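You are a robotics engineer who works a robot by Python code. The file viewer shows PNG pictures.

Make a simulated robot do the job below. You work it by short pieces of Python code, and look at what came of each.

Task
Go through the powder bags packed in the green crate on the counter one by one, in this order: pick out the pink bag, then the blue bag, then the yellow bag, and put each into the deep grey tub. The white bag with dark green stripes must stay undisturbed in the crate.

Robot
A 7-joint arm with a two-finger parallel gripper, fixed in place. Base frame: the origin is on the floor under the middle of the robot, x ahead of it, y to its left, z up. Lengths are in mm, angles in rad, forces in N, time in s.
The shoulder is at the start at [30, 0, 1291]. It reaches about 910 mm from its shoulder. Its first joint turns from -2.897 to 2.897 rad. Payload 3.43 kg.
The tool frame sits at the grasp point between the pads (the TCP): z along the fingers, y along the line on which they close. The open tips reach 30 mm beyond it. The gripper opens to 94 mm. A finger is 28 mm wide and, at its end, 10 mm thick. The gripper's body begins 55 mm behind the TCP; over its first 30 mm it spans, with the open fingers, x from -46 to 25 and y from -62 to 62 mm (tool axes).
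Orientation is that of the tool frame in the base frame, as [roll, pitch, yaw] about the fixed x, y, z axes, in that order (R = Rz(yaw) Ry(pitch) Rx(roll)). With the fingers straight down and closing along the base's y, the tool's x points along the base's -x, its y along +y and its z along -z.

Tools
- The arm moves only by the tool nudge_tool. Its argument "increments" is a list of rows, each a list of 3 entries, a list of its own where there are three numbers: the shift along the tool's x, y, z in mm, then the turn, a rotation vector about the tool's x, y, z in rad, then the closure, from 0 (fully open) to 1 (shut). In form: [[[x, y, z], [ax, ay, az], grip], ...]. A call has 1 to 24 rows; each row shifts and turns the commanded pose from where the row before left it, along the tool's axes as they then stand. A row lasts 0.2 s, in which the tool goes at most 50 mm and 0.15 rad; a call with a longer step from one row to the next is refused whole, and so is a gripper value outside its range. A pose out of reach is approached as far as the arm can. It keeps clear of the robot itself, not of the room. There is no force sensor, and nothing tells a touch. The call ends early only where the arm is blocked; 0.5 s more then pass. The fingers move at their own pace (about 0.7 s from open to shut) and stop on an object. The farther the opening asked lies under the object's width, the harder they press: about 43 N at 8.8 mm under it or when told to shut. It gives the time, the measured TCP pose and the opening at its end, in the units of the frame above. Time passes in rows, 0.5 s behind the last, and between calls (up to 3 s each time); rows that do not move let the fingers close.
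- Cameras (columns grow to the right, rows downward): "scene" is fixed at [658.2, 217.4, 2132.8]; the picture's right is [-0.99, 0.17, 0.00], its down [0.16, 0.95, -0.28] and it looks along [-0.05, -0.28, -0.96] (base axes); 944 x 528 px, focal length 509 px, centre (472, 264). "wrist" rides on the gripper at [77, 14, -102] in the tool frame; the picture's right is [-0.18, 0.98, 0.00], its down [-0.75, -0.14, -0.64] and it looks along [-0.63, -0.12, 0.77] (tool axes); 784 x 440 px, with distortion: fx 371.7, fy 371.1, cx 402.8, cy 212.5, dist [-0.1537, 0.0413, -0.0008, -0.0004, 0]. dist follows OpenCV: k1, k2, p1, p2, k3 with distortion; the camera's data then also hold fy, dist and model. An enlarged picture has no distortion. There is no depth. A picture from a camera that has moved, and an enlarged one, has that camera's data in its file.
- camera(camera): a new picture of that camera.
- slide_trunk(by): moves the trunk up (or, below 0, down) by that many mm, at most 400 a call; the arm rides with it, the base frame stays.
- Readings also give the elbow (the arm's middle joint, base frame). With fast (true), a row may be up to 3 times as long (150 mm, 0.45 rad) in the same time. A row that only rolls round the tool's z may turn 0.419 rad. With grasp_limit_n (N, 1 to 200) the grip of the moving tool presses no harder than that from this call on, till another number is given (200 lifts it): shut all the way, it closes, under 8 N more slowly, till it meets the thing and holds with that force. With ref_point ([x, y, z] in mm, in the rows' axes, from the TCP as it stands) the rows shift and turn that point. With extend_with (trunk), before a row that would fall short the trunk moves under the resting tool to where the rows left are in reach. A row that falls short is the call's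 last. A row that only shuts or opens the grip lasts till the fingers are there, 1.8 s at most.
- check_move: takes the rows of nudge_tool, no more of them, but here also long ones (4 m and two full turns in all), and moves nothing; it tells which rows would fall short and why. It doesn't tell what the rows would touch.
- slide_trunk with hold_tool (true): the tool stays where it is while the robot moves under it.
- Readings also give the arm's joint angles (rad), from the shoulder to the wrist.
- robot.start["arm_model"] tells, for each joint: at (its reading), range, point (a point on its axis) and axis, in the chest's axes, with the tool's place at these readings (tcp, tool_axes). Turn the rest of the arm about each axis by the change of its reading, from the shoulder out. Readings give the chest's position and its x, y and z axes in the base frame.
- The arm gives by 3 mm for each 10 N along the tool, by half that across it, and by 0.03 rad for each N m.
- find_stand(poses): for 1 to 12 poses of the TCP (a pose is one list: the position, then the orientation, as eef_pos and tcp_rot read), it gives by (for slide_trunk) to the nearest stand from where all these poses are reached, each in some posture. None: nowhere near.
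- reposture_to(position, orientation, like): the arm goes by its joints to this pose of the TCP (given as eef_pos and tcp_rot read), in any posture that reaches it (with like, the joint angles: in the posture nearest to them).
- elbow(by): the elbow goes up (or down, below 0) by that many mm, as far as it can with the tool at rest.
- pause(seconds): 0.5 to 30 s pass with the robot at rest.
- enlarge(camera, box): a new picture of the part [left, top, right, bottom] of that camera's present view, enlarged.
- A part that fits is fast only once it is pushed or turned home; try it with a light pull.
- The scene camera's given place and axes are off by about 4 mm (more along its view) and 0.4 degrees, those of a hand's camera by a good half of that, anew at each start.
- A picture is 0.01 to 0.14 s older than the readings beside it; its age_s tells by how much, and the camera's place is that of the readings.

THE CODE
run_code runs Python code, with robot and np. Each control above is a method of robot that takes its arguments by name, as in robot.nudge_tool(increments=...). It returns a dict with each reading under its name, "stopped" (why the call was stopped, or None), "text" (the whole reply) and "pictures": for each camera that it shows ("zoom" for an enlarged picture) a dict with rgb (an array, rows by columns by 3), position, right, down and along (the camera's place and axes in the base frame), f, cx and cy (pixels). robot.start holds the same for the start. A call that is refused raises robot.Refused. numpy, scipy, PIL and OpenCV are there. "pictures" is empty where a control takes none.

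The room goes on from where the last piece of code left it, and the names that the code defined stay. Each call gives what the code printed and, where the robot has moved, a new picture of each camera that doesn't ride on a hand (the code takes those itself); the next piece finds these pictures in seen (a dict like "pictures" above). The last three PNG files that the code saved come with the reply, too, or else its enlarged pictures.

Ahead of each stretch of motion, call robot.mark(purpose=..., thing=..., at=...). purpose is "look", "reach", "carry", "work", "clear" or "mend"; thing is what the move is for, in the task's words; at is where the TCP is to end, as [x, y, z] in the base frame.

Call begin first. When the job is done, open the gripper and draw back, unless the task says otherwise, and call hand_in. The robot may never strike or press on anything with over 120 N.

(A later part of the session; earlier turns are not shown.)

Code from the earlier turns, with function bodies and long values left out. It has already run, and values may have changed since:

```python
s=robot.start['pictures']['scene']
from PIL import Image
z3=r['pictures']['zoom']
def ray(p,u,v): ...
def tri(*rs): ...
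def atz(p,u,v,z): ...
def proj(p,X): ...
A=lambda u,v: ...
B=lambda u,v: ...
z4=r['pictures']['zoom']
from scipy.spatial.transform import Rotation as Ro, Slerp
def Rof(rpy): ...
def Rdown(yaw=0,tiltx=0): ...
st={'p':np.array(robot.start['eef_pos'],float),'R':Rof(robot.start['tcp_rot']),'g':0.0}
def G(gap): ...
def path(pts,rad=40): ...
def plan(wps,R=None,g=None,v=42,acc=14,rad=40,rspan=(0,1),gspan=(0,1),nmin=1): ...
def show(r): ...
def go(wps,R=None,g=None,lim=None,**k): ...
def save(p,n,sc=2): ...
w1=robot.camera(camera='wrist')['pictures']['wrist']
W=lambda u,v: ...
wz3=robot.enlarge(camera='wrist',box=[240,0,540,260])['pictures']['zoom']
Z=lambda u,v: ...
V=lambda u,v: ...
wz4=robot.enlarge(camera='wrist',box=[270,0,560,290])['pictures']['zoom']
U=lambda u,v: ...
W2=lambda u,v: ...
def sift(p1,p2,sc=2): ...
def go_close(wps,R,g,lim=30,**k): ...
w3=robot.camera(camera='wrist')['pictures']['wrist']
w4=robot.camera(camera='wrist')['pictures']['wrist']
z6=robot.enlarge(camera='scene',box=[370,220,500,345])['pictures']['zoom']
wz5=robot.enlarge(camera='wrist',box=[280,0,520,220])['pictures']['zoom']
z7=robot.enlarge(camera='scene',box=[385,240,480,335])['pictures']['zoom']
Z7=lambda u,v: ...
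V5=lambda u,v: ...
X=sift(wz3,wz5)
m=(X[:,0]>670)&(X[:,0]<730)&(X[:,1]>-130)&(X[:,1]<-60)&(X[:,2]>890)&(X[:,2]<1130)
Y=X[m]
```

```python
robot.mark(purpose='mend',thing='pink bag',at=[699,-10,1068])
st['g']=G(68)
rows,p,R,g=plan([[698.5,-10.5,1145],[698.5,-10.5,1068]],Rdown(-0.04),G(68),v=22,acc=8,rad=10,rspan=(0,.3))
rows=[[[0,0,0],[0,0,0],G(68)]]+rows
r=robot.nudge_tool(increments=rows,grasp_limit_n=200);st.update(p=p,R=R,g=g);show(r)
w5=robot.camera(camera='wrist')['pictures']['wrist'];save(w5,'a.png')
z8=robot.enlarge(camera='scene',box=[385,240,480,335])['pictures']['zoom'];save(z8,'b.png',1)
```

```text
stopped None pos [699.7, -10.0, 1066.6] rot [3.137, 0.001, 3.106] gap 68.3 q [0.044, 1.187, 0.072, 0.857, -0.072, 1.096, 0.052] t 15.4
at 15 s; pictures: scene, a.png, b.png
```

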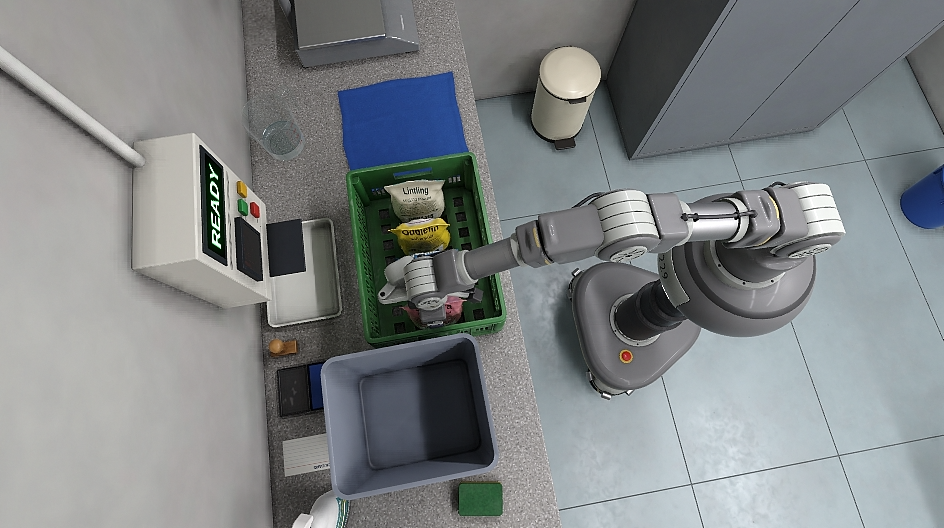

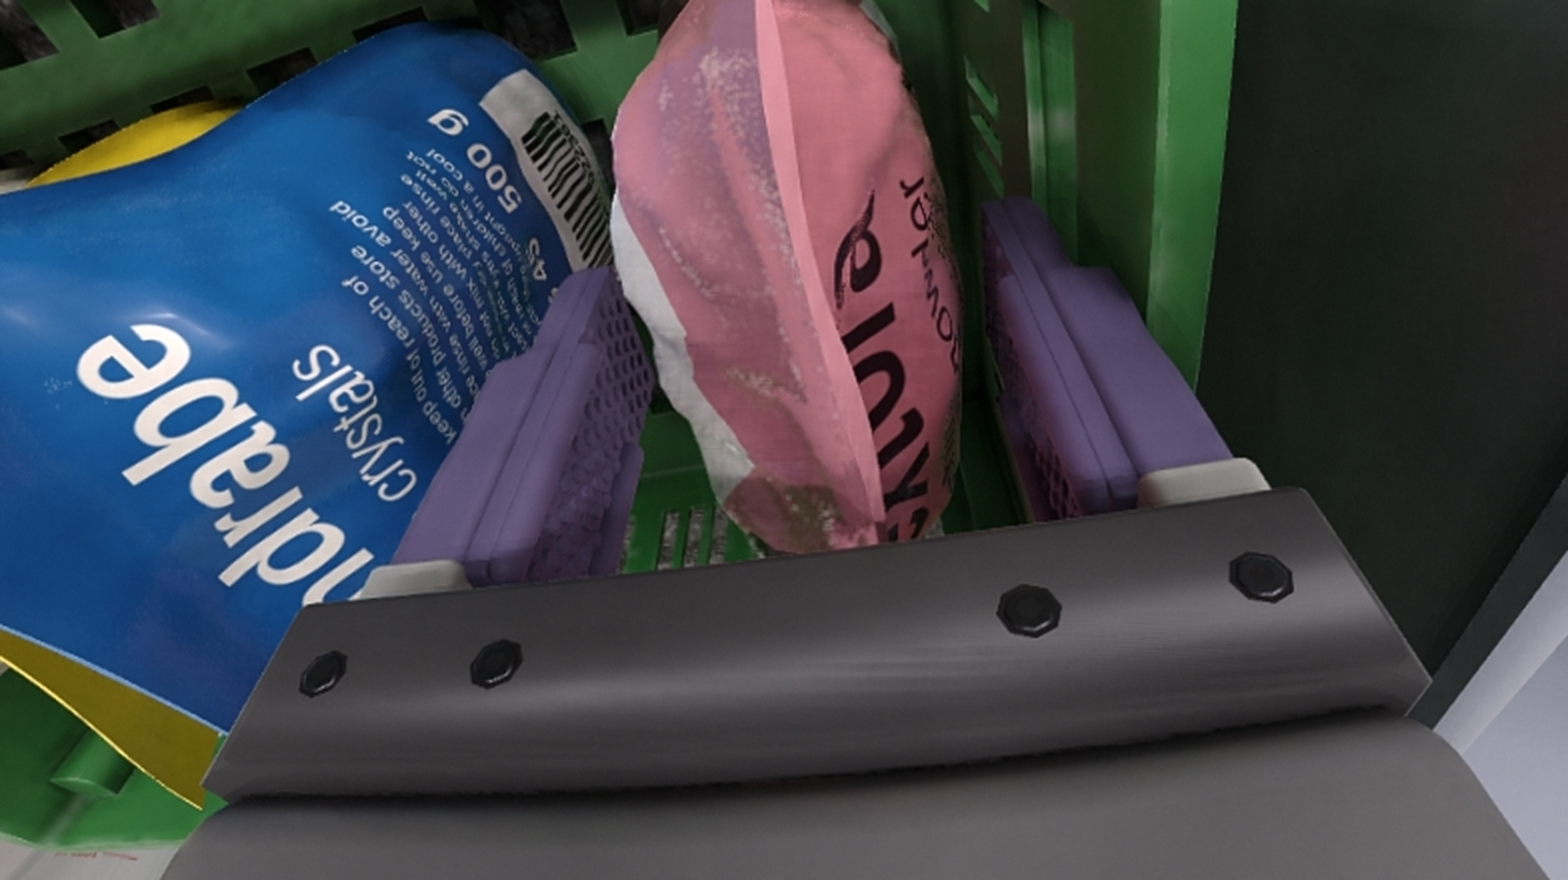

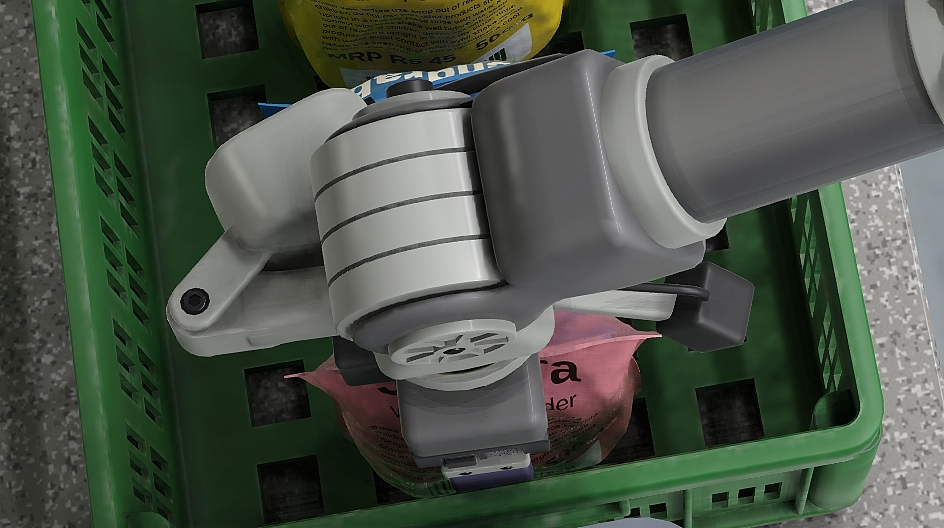

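```python
r=robot.nudge_tool(increments=[[[0,0,0],[0,0,0],1.0]]);st['g']=1.0;show(r)
w6=robot.camera(camera='wrist')['pictures']['wrist'];save(w6,'a.png')
```

```text
stopped None pos [699.2, -10.3, 1066.8] rot [3.141, 0.0, 3.107] gap 23.3 q [0.044, 1.185, 0.072, 0.86, -0.072, 1.1, 0.051] t 18.7
at 19 s; pictures: scene, a.png
```

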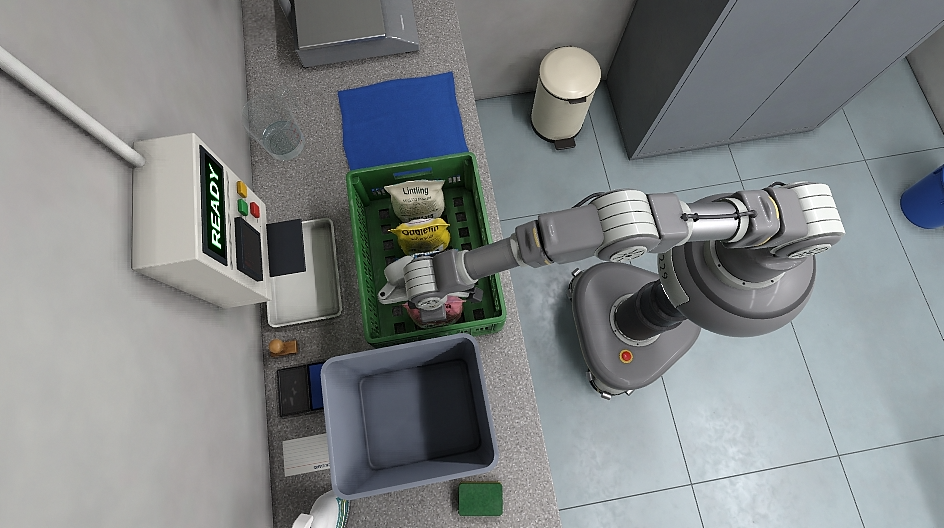

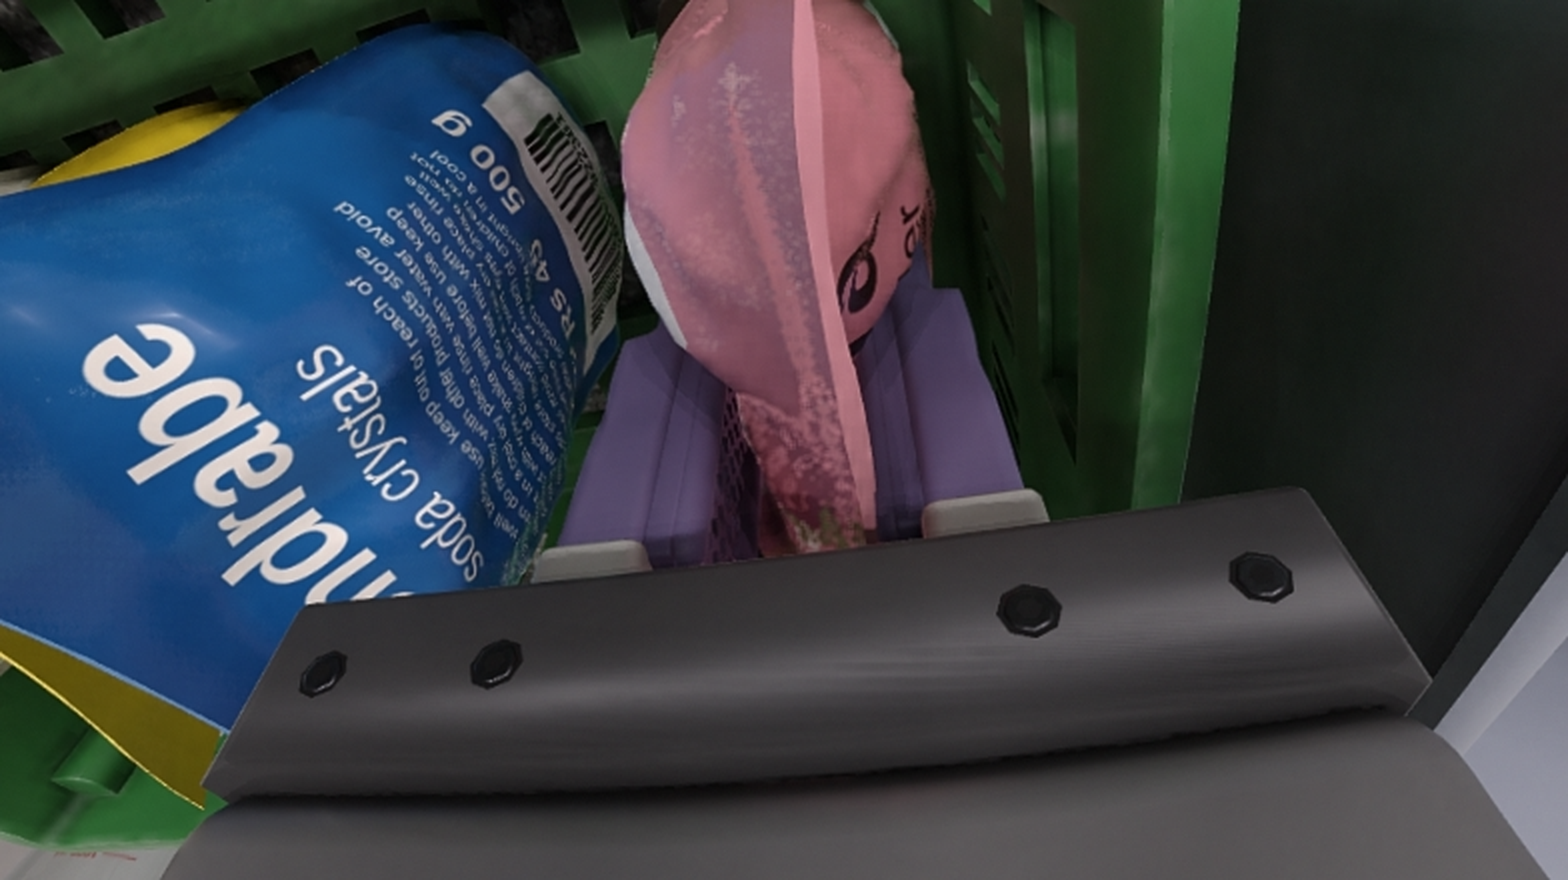

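```python
robot.mark(purpose='carry',thing='pink bag',at=[699,-12,1330])
r=go([[698.5,-12,1130]],v=20,acc=7)
w7=robot.camera(camera='wrist')['pictures']['wrist'];save(w7,'a.png')
z9=robot.enlarge(camera='scene',box=[385,240,480,335])['pictures']['zoom'];save(z9,'b.png',1)
```

```text
6 rows; cmd [ 698.5  -12.  1130. ]
stopped None pos [699.1, -11.5, 1131.2] rot [3.141, 0.0, 3.107] gap 22.9 q [0.047, 1.1, 0.072, 0.841, -0.066, 1.203, 0.045] t 21.1
at 22 s; pictures: scene, a.png, b.png
```

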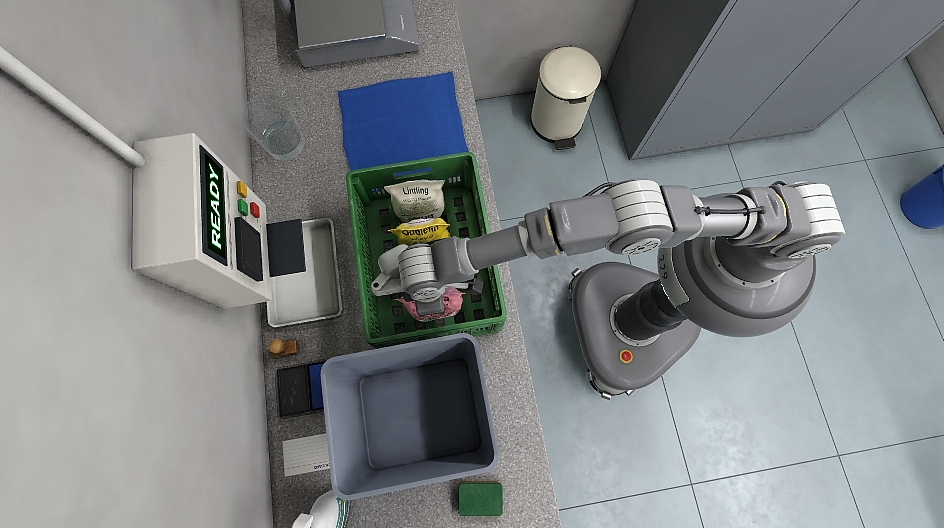

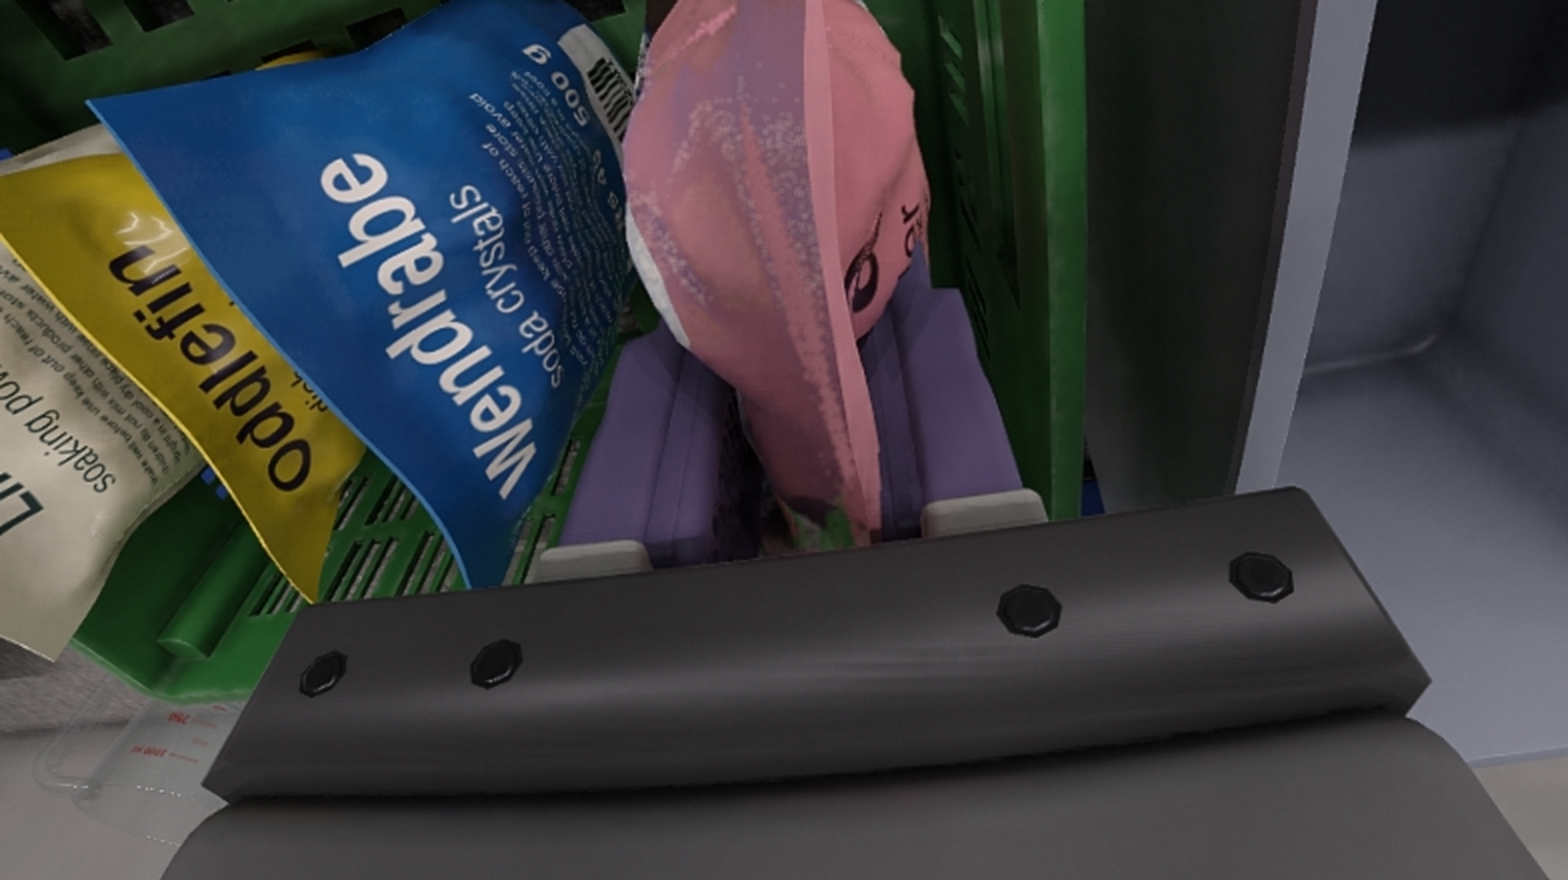

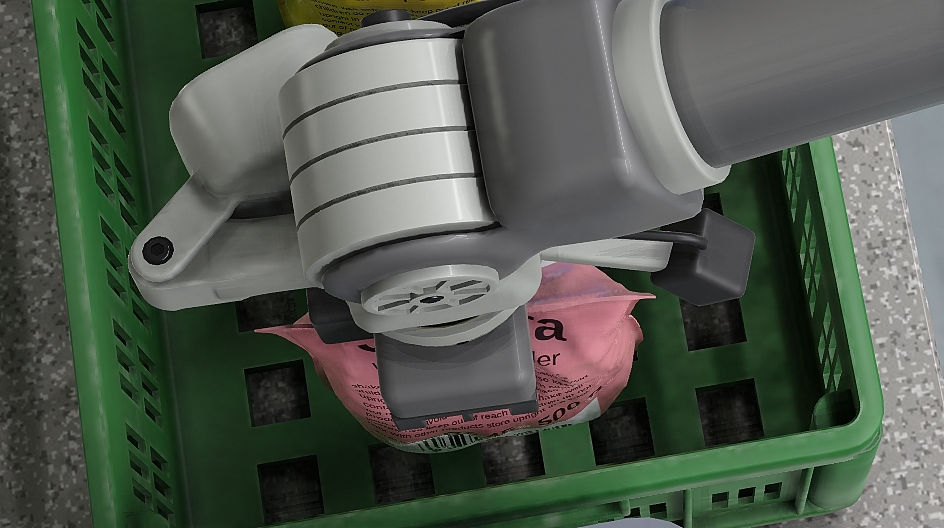

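```python
print('cam centre in z7',proj(z7,[623.2,6,1270.5])*2,'z9',proj(z9,w7['position']),'z8',proj(z8,w5['position']))
for zz in (1260,1275,1290):
    print(zz,[atz(z7,u/2,v/2,zz)-[623.2,6,1270.5] for u,v in [(1420,350),(1517,402),(1497,528),(1405,553),(1300,490)]])
X=sift(wz3,wz4);Y=X[(X[:,2]<930)&(X[:,2]>870)&(X[:,0]<830)];print('low pts',np.sort(Y[:,2]))
print('hole corner',tri(V(720,506),U(567,413)),tri(V(738,566),U(585,478)))
print('tub floor corner',tri(W(1348,325),ray(z3,352,176)),tri(W2(1437,312),ray(z3,352,176)))
Image.fromarray(s['rgb'][0:110,560:700]).resize((1120,880),Image.LANCZOS).save('a.png')
def Rt(yaw=0,pitch=0): # fingers lean outward (+x) by pitch
    return Ro.from_euler('z',yaw)*Ro.from_euler('y',-pitch)*Ro.from_matrix(np.diag([-1.,1,-1]))
print(Rt(0,.35).apply([0,0,1]))
wp=[[680,-12,1330],[725,196,1335],[766,196,1150],[766,196,1110]]
rows,_,_,_=plan(wp,Rt(0,0.35),v=38,acc=12,rad=[70,70,30],rspan=(0.05,.6))
print(len(rows),robot.check_move(increments=rows)['text'])
print(robot.find_stand(poses=[[766,196,1068]+list(Rt(0,.35).as_euler('xyz'))])['text'])
```

```text
cam centre in z7 [1375.01593548  510.14398428] z9 [687.67835339 285.83499415] z8 [692.35441291 327.52704001]
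1260 [array([-12. , -27.4, -10.5]), array([-25.8, -16.3, -10.5]), array([-19. ,   3.5, -10.5]), array([ -3.9,   5. , -10.5]), array([ 10.8,  -7.9, -10.5])]
1275 [array([-11.2, -23.3,   4.5]), array([-24.7, -12.4,   4.5]), array([-18.1,   7.1,   4.5]), array([-3.3,  8.6,  4.5]), array([11.2, -4.1,  4.5])]
1290 [array([-10.4, -19.2,  19.5]), array([-23.7,  -8.5,  19.5]), array([-17.2,  10.6,  19.5]), array([-2.6, 12.1, 19.5]), array([11.6, -0.4, 19.5])]
low pts [871.5 900.1 905.9 906.9 910.3 910.7 913.9 915.6 916.8 918.1 919.  919.2]
hole corner (array([ 779.2, -101.4,  916.1]), [1.3, 1.3]) (array([790.7, -95.3, 944.3]), [1.0, 1.0])
tub floor corner (array([ 814.1,  151.1, 1090.7]), [59.1, 59.1]) (array([ 819.2,  143. , 1084.4]), [51.9, 51.9])
[ 0.34289781  0.         -0.93937271]
19 every row is in reach
by: None
at 22 s; pictures: scene, a.png
```

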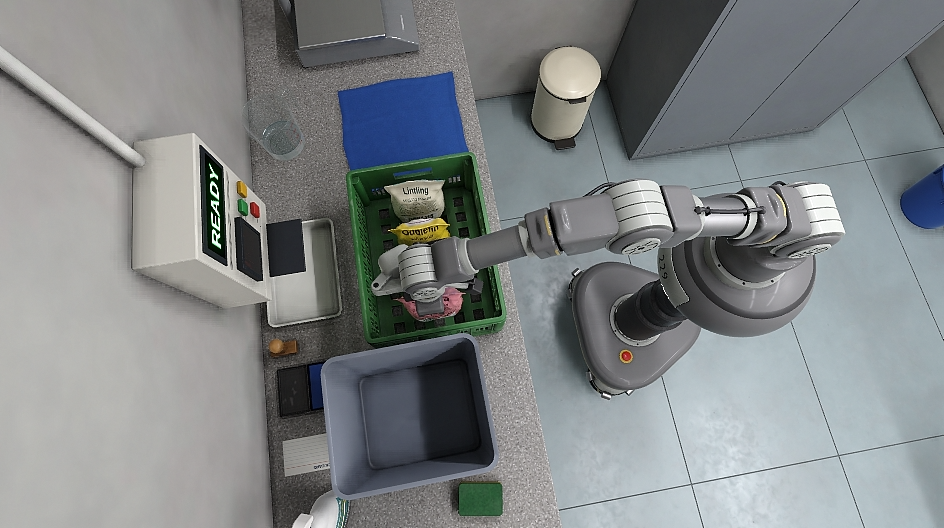

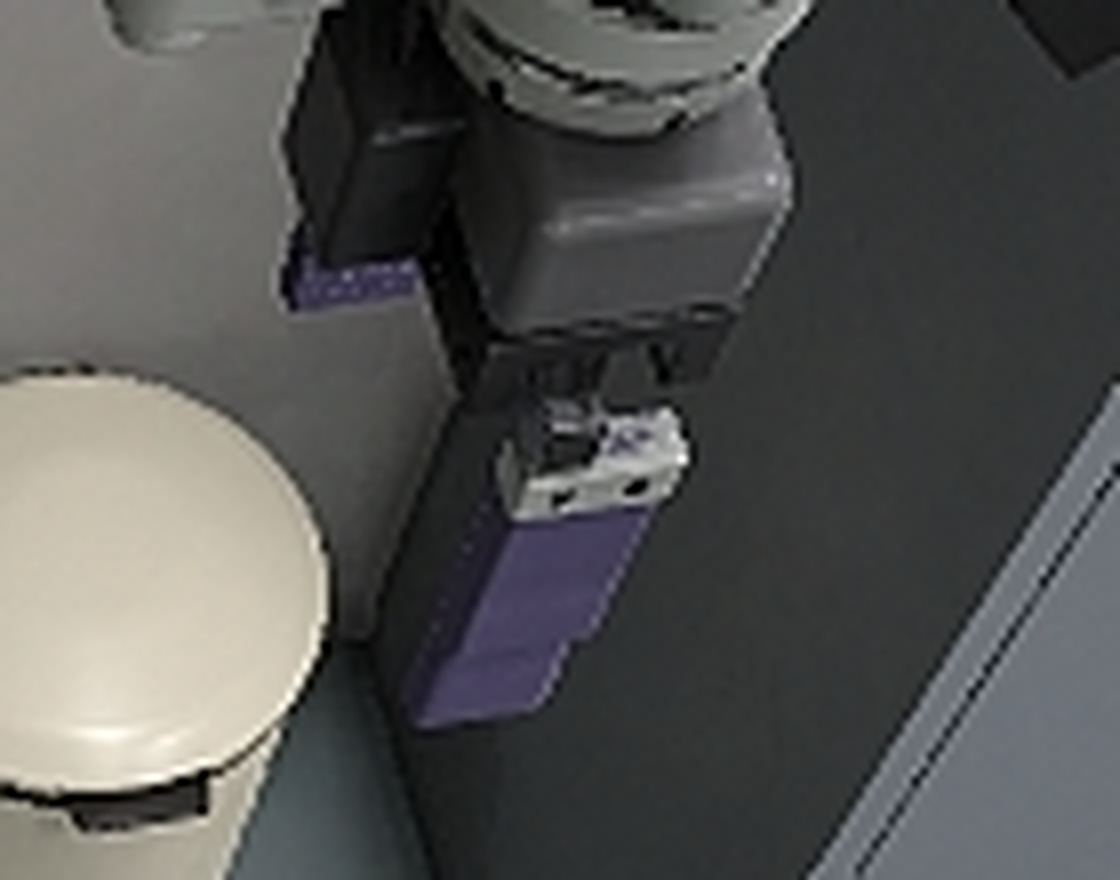

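```python
from scipy.ndimage import map_coordinates,gaussian_filter
def projN(p,X):
    q=X-p['position'];d=q@p['along'];x=q@p['right']/d;y=q@p['down']/d
    if p.get('dist') is not None:
        k1,k2,p1,p2,k3=p['dist'];r2=x*x+y*y;k=1+k1*r2+k2*r2*r2
        x,y=x*k+2*p1*x*y+p2*(r2+2*x*x),y*k+p1*(r2+2*y*y)+2*p2*x*y
    return p['f']*x+p['cx']-.5,p.get('fy',p['f'])*y+p['cy']-.5
def samp(p,X):
    u,v=projN(p,X);return map_coordinates(gaussian_filter(p['rgb'][...,1].astype(float),.7),[v,u],order=1,mode='nearest')
def sweep(pa,box,pb,zs):
    out=[]
    uv=[(u,v) for u in range(box[0],box[2],2) for v in range(box[1],box[3],2)]
    D=np.array([ray(pa,u,v)[1] for u,v in uv]);o=pa['position']
    for z in zs:
        X=o+D*((z-o[2])/D[:,2])[:,None]
        out.append(np.corrcoef(samp(pa,X),samp(pb,X))[0,1])
    i=int(np.argmax(out));return zs[i],round(out[i],2)
print('crate floor',sweep(w5,(5,5,130,45),w1,np.arange(880,940,1.)),sweep(w7,(20,3,150,28),w1,np.arange(880,940,1.)))
print('tub far+y floor corner',tri(W(1348,325),ray(z3,380,393)),tri(W2(1437,312),ray(z3,380,393)))
print('rim near inner (wrist)',[atz(w1,u/2,v/2,1128) for u,v in [(1260,40),(1350,20),(1440,3)]],'outer',atz(w1,1215/2,20/2,1128))
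print('rim inner (scene)',[atz(z3,u,v,1128) for u,v in [(640,120),(662,250),(680,350),(450,90),(500,425),(268,250)]])
for pose in ([757,196,1068],):
    rows,_,_,_=plan([[680,-12,1330],[722,196,1335],[757,196,1150],pose],Rt(0,0.315),v=38,acc=12,rad=[70,70,30],rspan=(0.05,.6))
    print(len(rows),robot.check_move(increments=rows)['text'])
```

```text
crate floor (np.float64(924.0), np.float64(0.96)) (np.float64(918.0), np.float64(0.96))
tub far+y floor corner (array([887.7, 291.5, 933.7]), [3.4, 3.4]) (array([887.2, 290.2, 939.9]), [2.3, 2.3])
rim near inner (wrist) [array([ 626.4,  103.8, 1128. ]), array([ 625.3,  128.3, 1128. ]), array([ 625.3,  152.3, 1128. ])] outer [ 619.3   91.1 1128. ]
rim inner (scene) [array([ 631.1,  115. , 1128. ]), array([ 631.4,  213.4, 1128. ]), array([ 630.8,  285.6, 1128. ]), array([ 773.4,   67.1, 1128. ]), array([ 769.2,  314. , 1128. ]), array([ 924.4,  163.1, 1128. ])]
20 every row is in reach
at 22 s; pictures: scene
```

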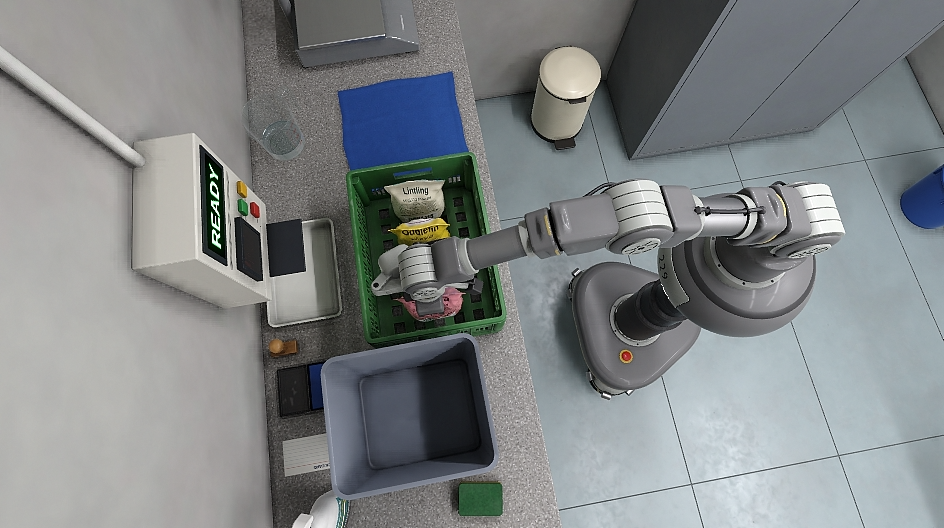

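```python
robot.mark(purpose='carry',thing='pink bag',at=[757,196,1072])
r=go([[680,-12,1335],[722,196,1340],[757,196,1160],[757,196,1102]],Rt(0,0.315),v=38,acc=11,rad=[70,70,30],rspan=(0.05,.6))
w8=robot.camera(camera='wrist')['pictures']['wrist'];save(w8,'a.png')
z10=robot.enlarge(camera='scene',box=[310,320,520,510])['pictures']['zoom'];save(z10,'b.png')
```

```text
20 rows; cmd [ 757.  196. 1102.]
stopped None pos [756.9, 197.6, 1104.5] rot [3.138, 0.314, -3.138] gap 22.9 q [-0.281, 1.264, 0.028, 0.613, -0.136, 0.965, 0.342] t 27.9
at 29 s; pictures: scene, a.png, b.png
```

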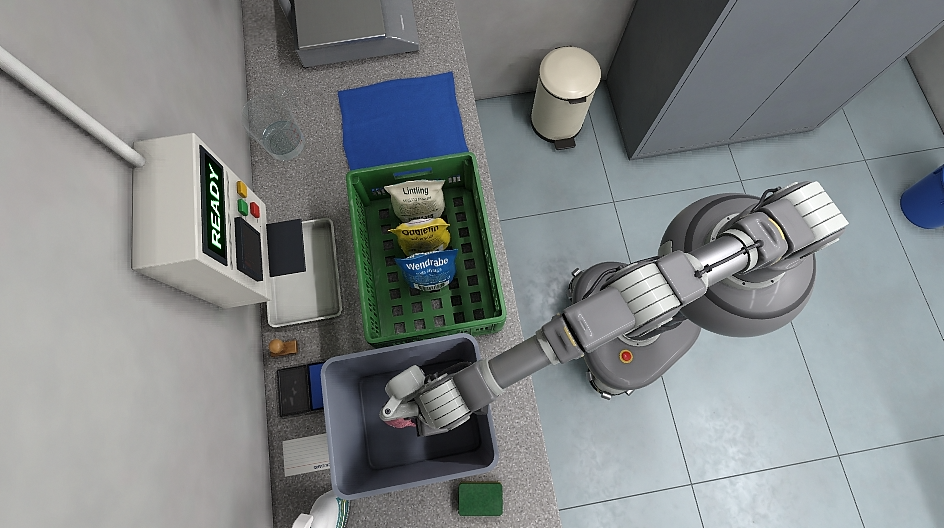

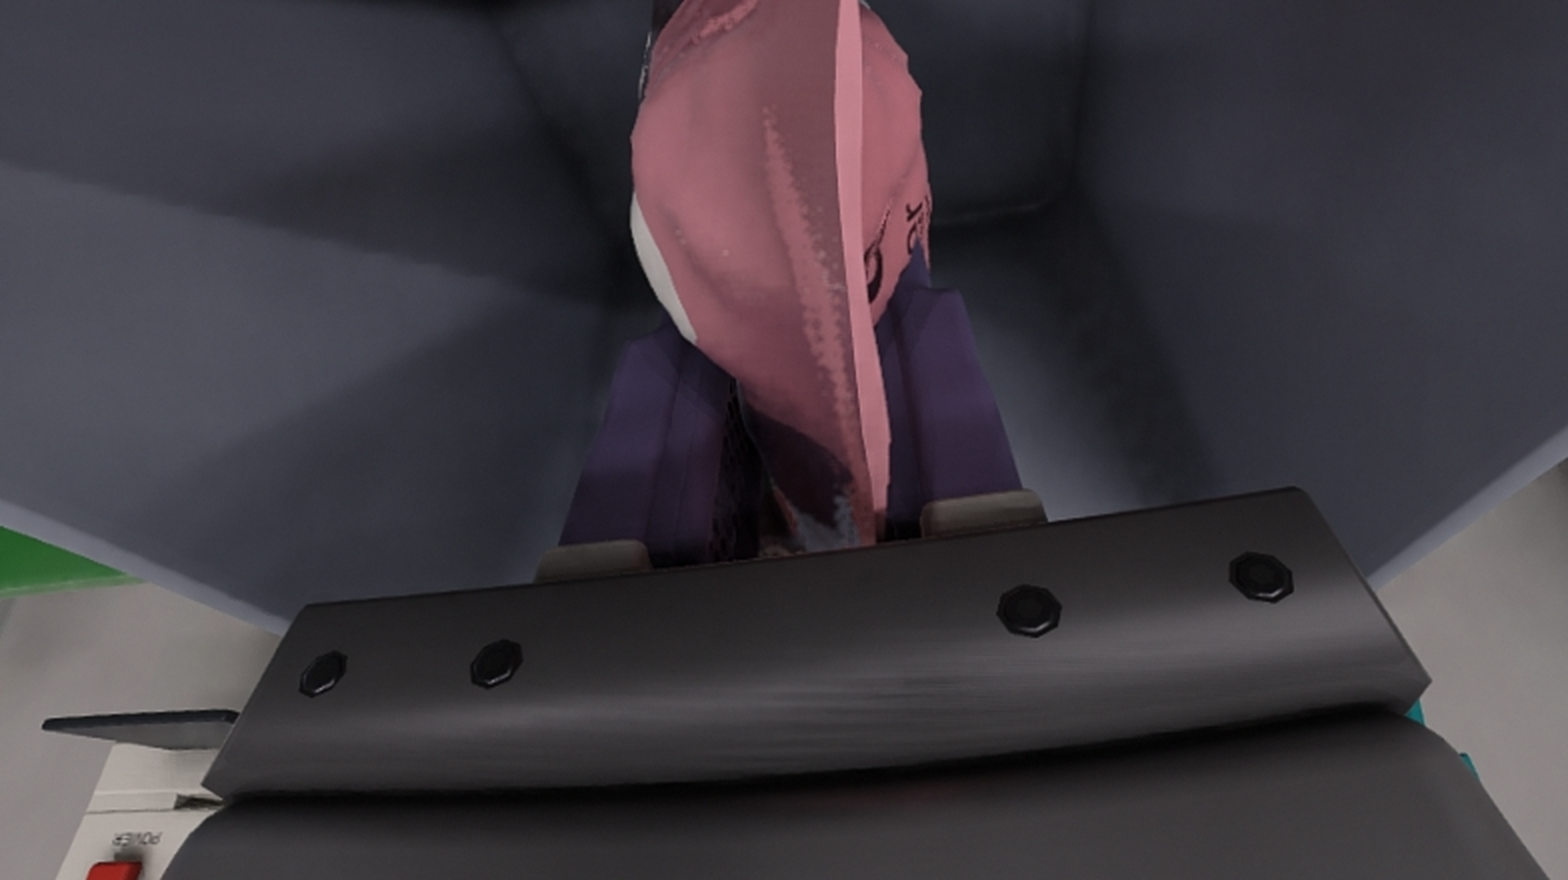

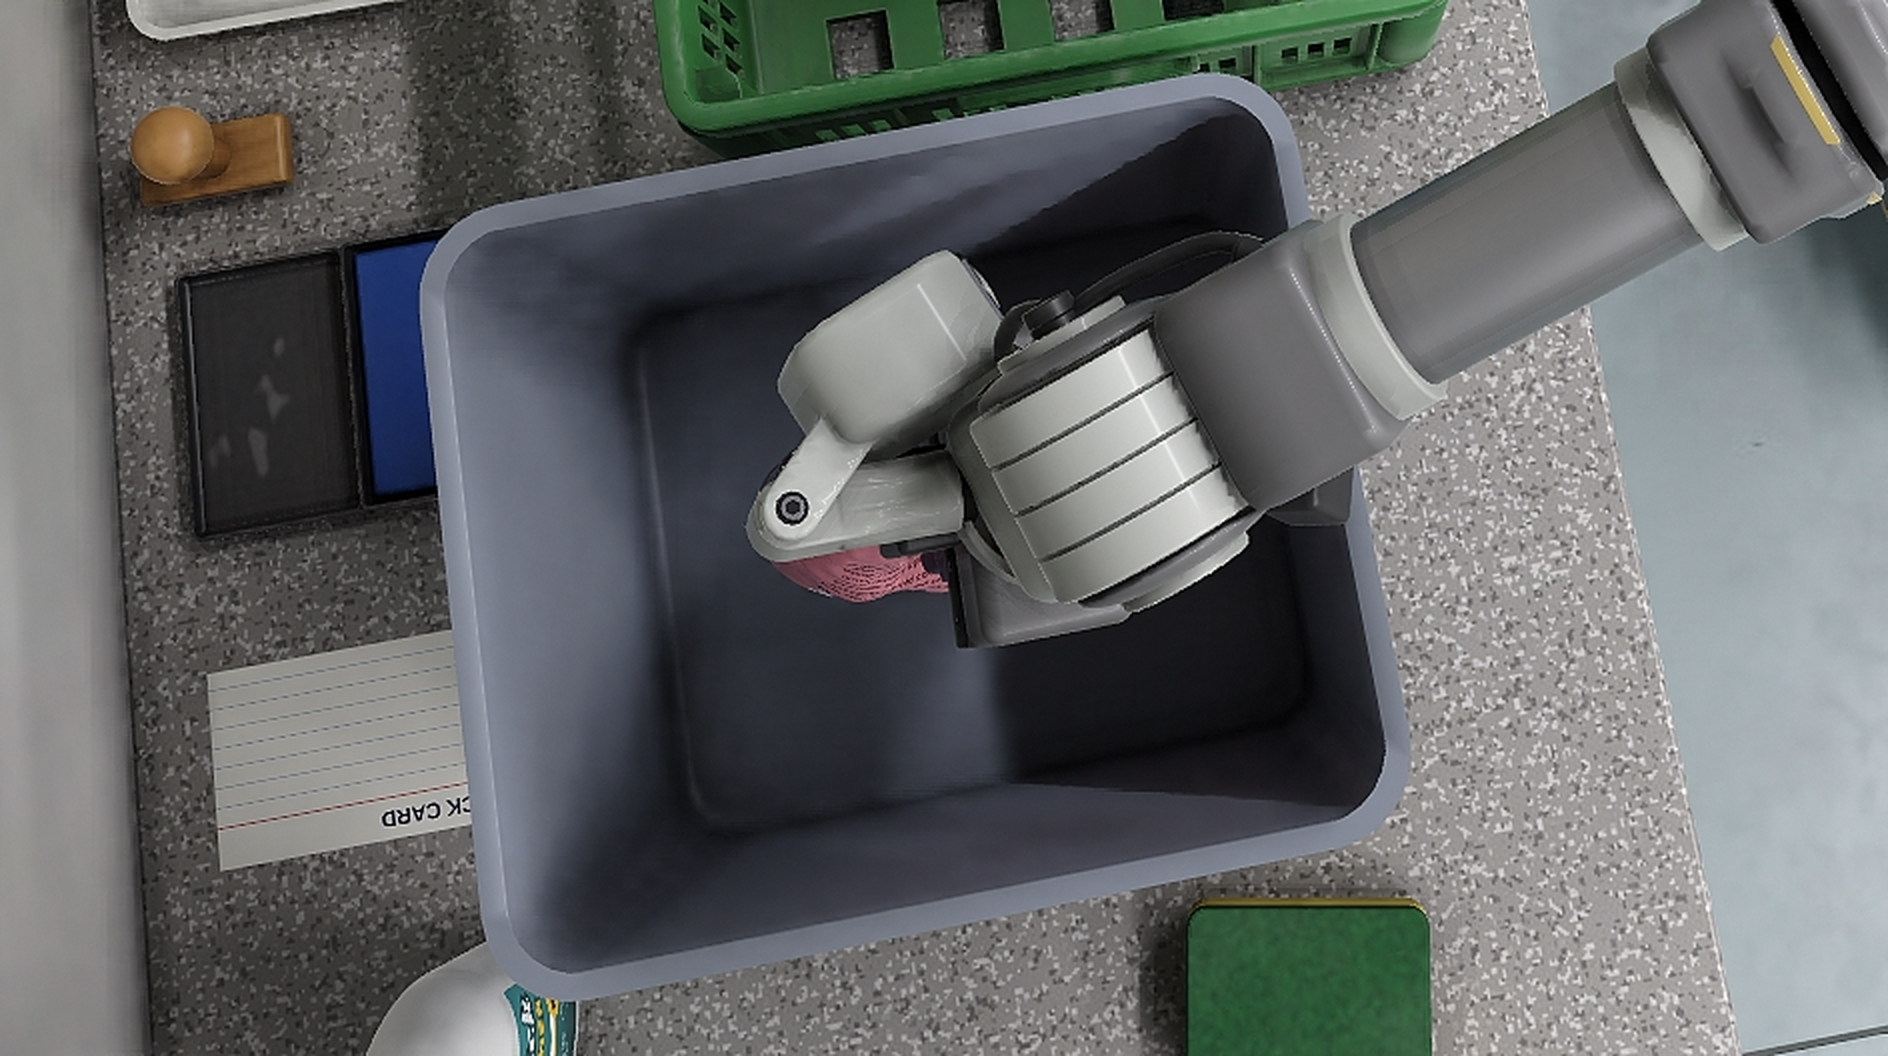

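```python
W8=lambda u,v:ray(w8,u/2,v/2)
print('floor corner',tri(W8(1058,197),W(1348,325)),tri(W8(1058,197),W2(1437,312)),tri(W8(1058,197),ray(z10,705/2,815/2)))
def aty(p,u,v,y):
    o,d=ray(p,u,v);return (o+d*(y-o[1])/d[1]).round(1)
print([aty(w8,u/2,v/2,y) for u,v,y in [(5,500,73),(250,605,73),(1565,428,318),(1380,570,318)]])
print(w8['position'])
for z in (905,918,930):
    print(z,[atz(w8,u/2,v/2,z) for u,v in [(500,30),(580,190),(1088,50),(1075,170),(950,222)]],[atz(z10,u/2,v/2,z) for u,v in [(850,283),(900,800),(660,560)]])
```

```text
floor corner (array([894.5, 303. , 919.8]), [1.3, 1.3]) (array([892.8, 302. , 925. ]), [3.7, 3.7]) (array([893.5, 295.9, 921.6]), [6.3, 6.3])
[array([ 720.9,   73. , 1124.9]), array([ 771.7,   73. , 1125.2]), array([ 757.2,  318. , 1130. ]), array([ 818.8,  318. , 1130.7])]
[ 651.1  211.7 1176.6]
905 [array([773. ,  89.8, 905. ]), array([853.4,  88.3, 905. ]), array([828.6, 313.1, 905. ]), array([891.2, 314.2, 905. ]), array([912.5, 254.5, 905. ])] [array([814. ,  91.2, 905. ]), array([820.5, 298.8, 905. ]), array([906.2, 189.8, 905. ])]
918 [array([767.2,  95.6, 918. ]), array([843.7,  94.2, 918. ]), array([820.1, 308.2, 918. ]), array([879.7, 309.3, 918. ]), array([900. , 252.5, 918. ])] [array([812.4,  92.5, 918. ]), array([818.8, 297.9, 918. ]), array([903.5, 190.1, 918. ])]
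930 [array([761.8, 101. , 930. ]), array([834.7,  99.7, 930. ]), array([812.3, 303.7, 930. ]), array([869.1, 304.8, 930. ]), array([888.5, 250.6, 930. ])] [array([810.9,  93.7, 930. ]), array([817.2, 297.1, 930. ]), array([901.1, 190.3, 930. ])]
at 29 s; pictures: none, as the robot has not moved
```

```python
r=go([[760,197,1069]],v=12,acc=6)
w9=robot.camera(camera='wrist')['pictures']['wrist'];save(w9,'a.png')
z11=robot.enlarge(camera='scene',box=[310,320,520,510])['pictures']['zoom'];save(z11,'b.png')
```

```text
5 rows; cmd [ 760.  197. 1069.]
stopped None pos [759.5, 196.7, 1070.7] rot [3.138, 0.314, -3.138] gap 22.9 q [-0.281, 1.351, 0.026, 0.532, -0.136, 0.958, 0.34] t 30.6
at 32 s; pictures: scene, a.png, b.png
```

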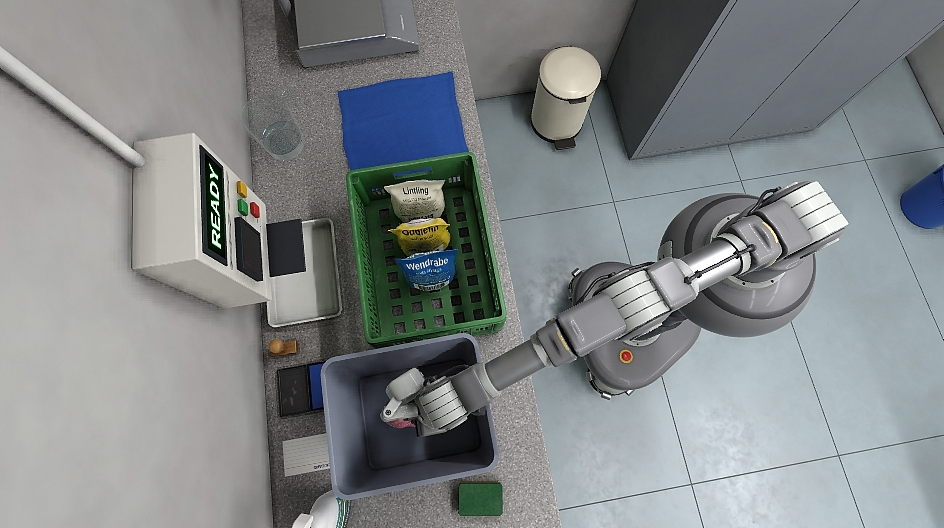

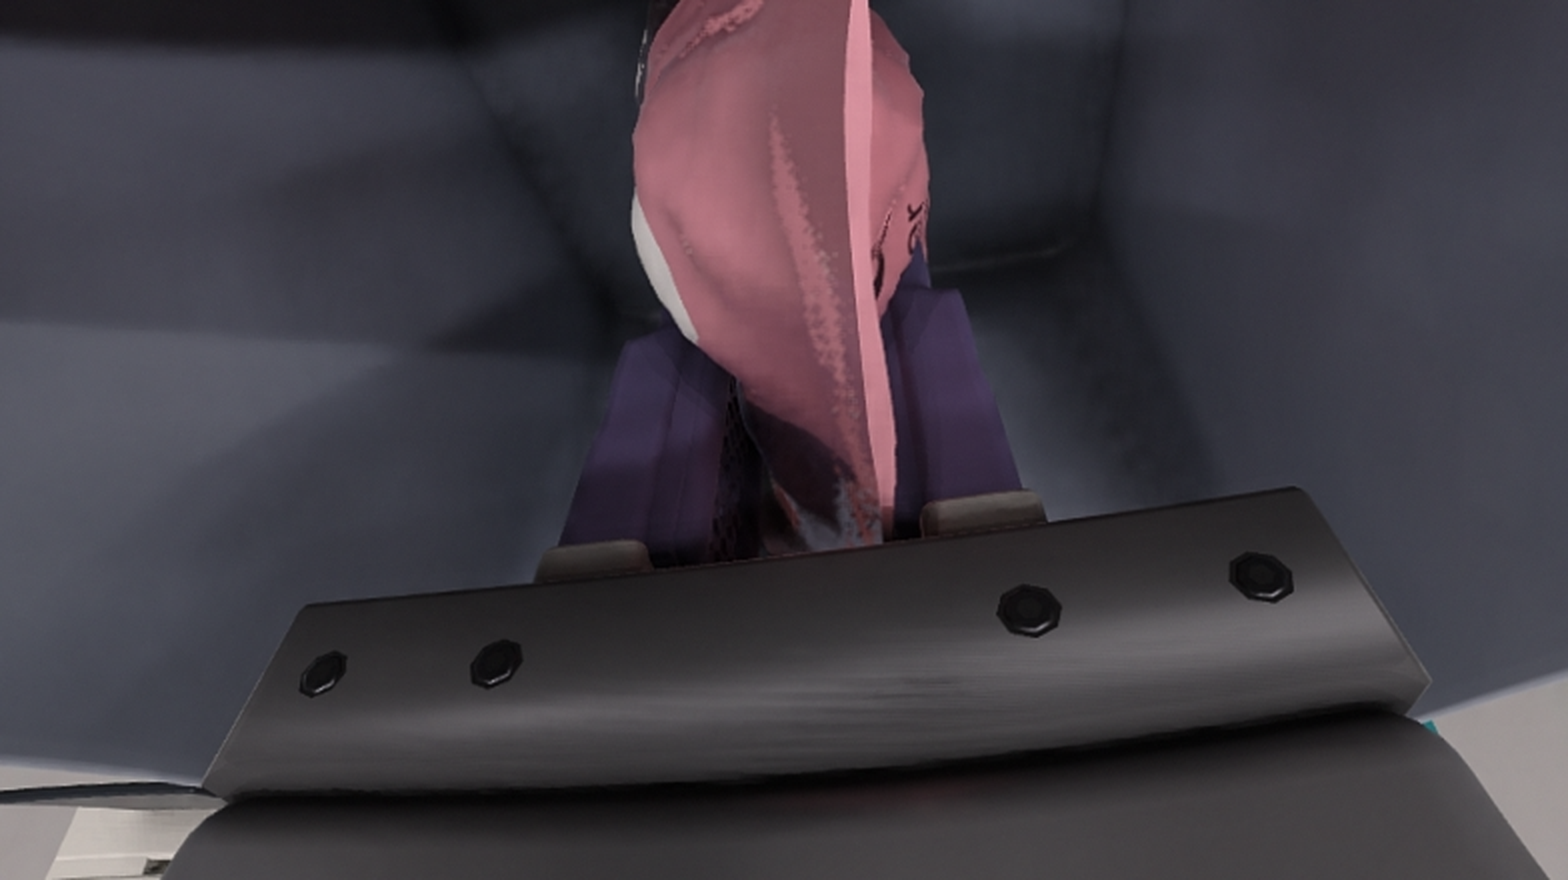

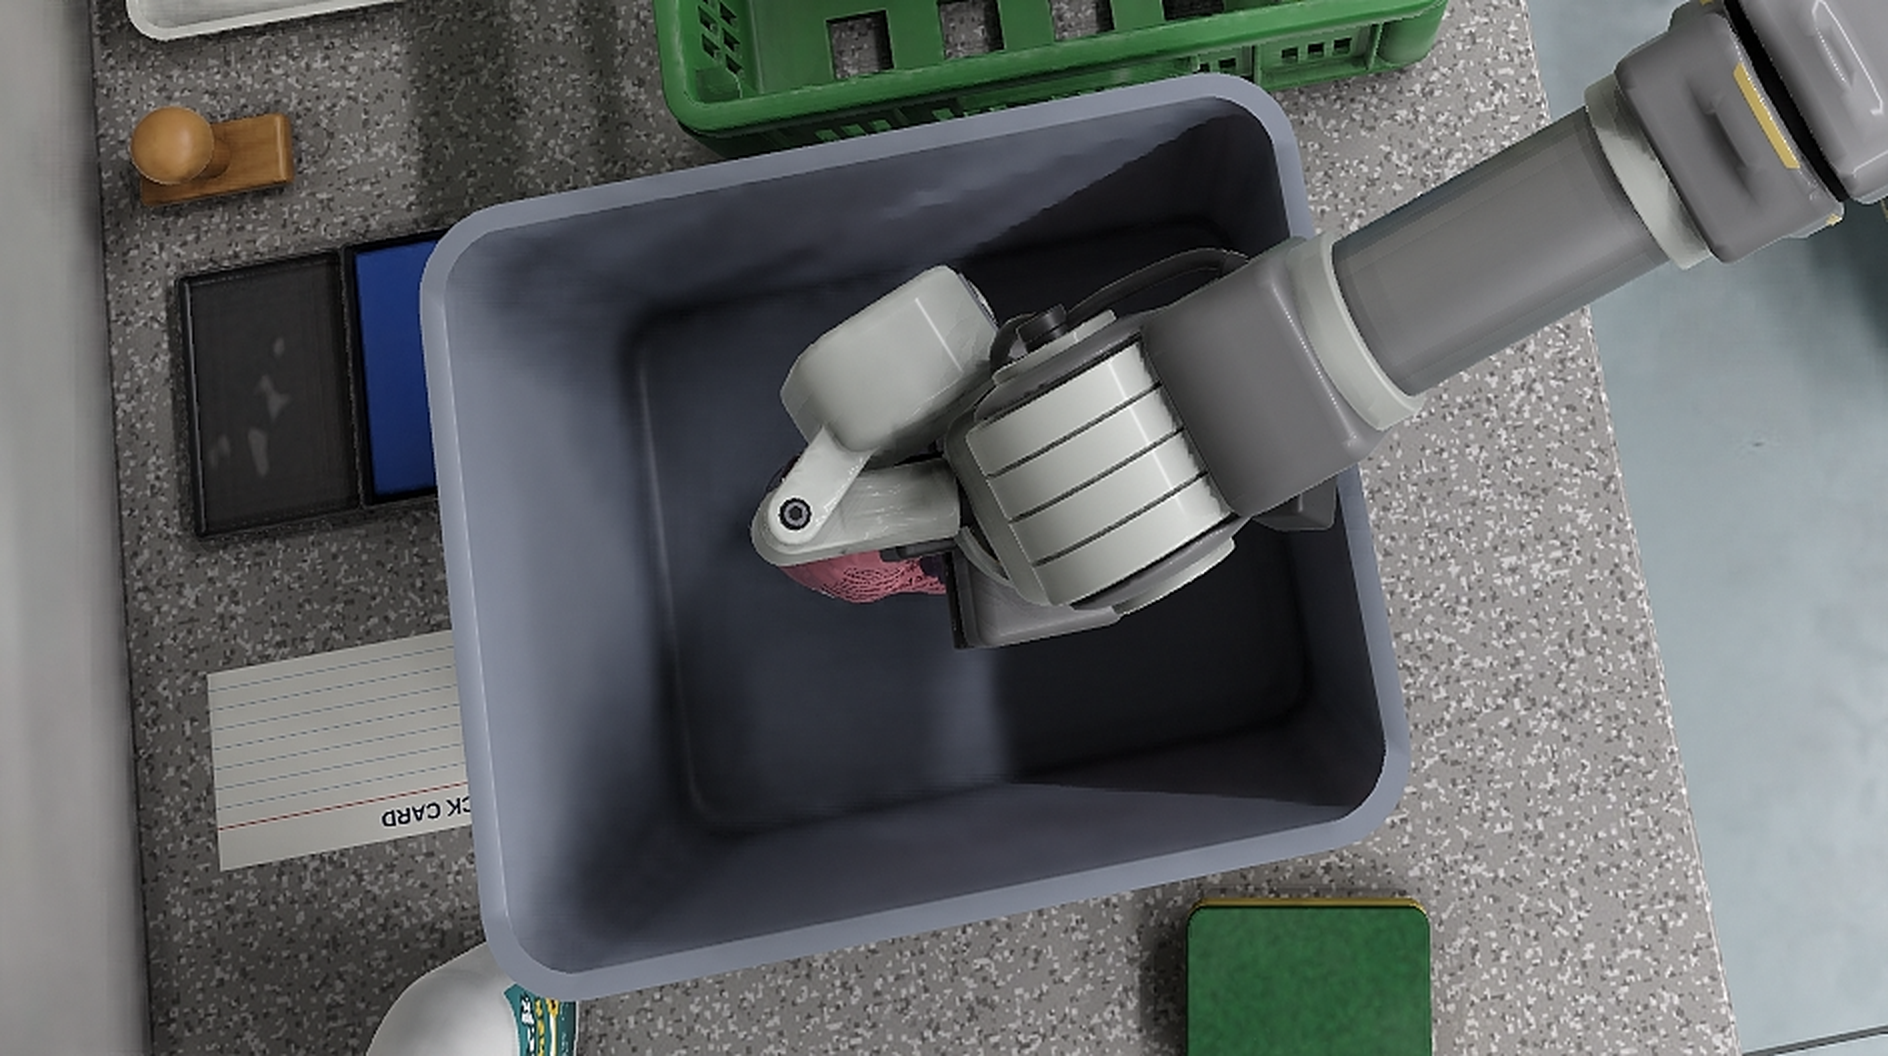

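```python
robot.mark(purpose='clear',thing='pink bag',at=[760,197,1066])
rows=[[[-0.3,0,1.0],[0,0,0],G(gp)] for gp in (26,36,46)]+[[[0,0,0],[0,0,0],G(gp)] for gp in (58,72)]
r=robot.nudge_tool(increments=rows);show(r)
st['p']=st['p']+st['R'].apply([-0.9,0,3.0]);st['g']=G(72);print(st['p'])
w10=robot.camera(camera='wrist')['pictures']['wrist'];save(w10,'a.png')
z12=robot.enlarge(camera='scene',box=[310,320,520,510])['pictures']['zoom'];save(z12,'b.png')
```

```text
stopped None pos [763.1, 198.5, 1068.8] rot [3.139, 0.313, -3.139] gap 71.8 q [-0.281, 1.382, 0.028, 0.473, -0.134, 0.988, 0.335] t 33.4
[ 761.78516615  197.         1066.42644569]
at 35 s; pictures: scene, a.png, b.png
```

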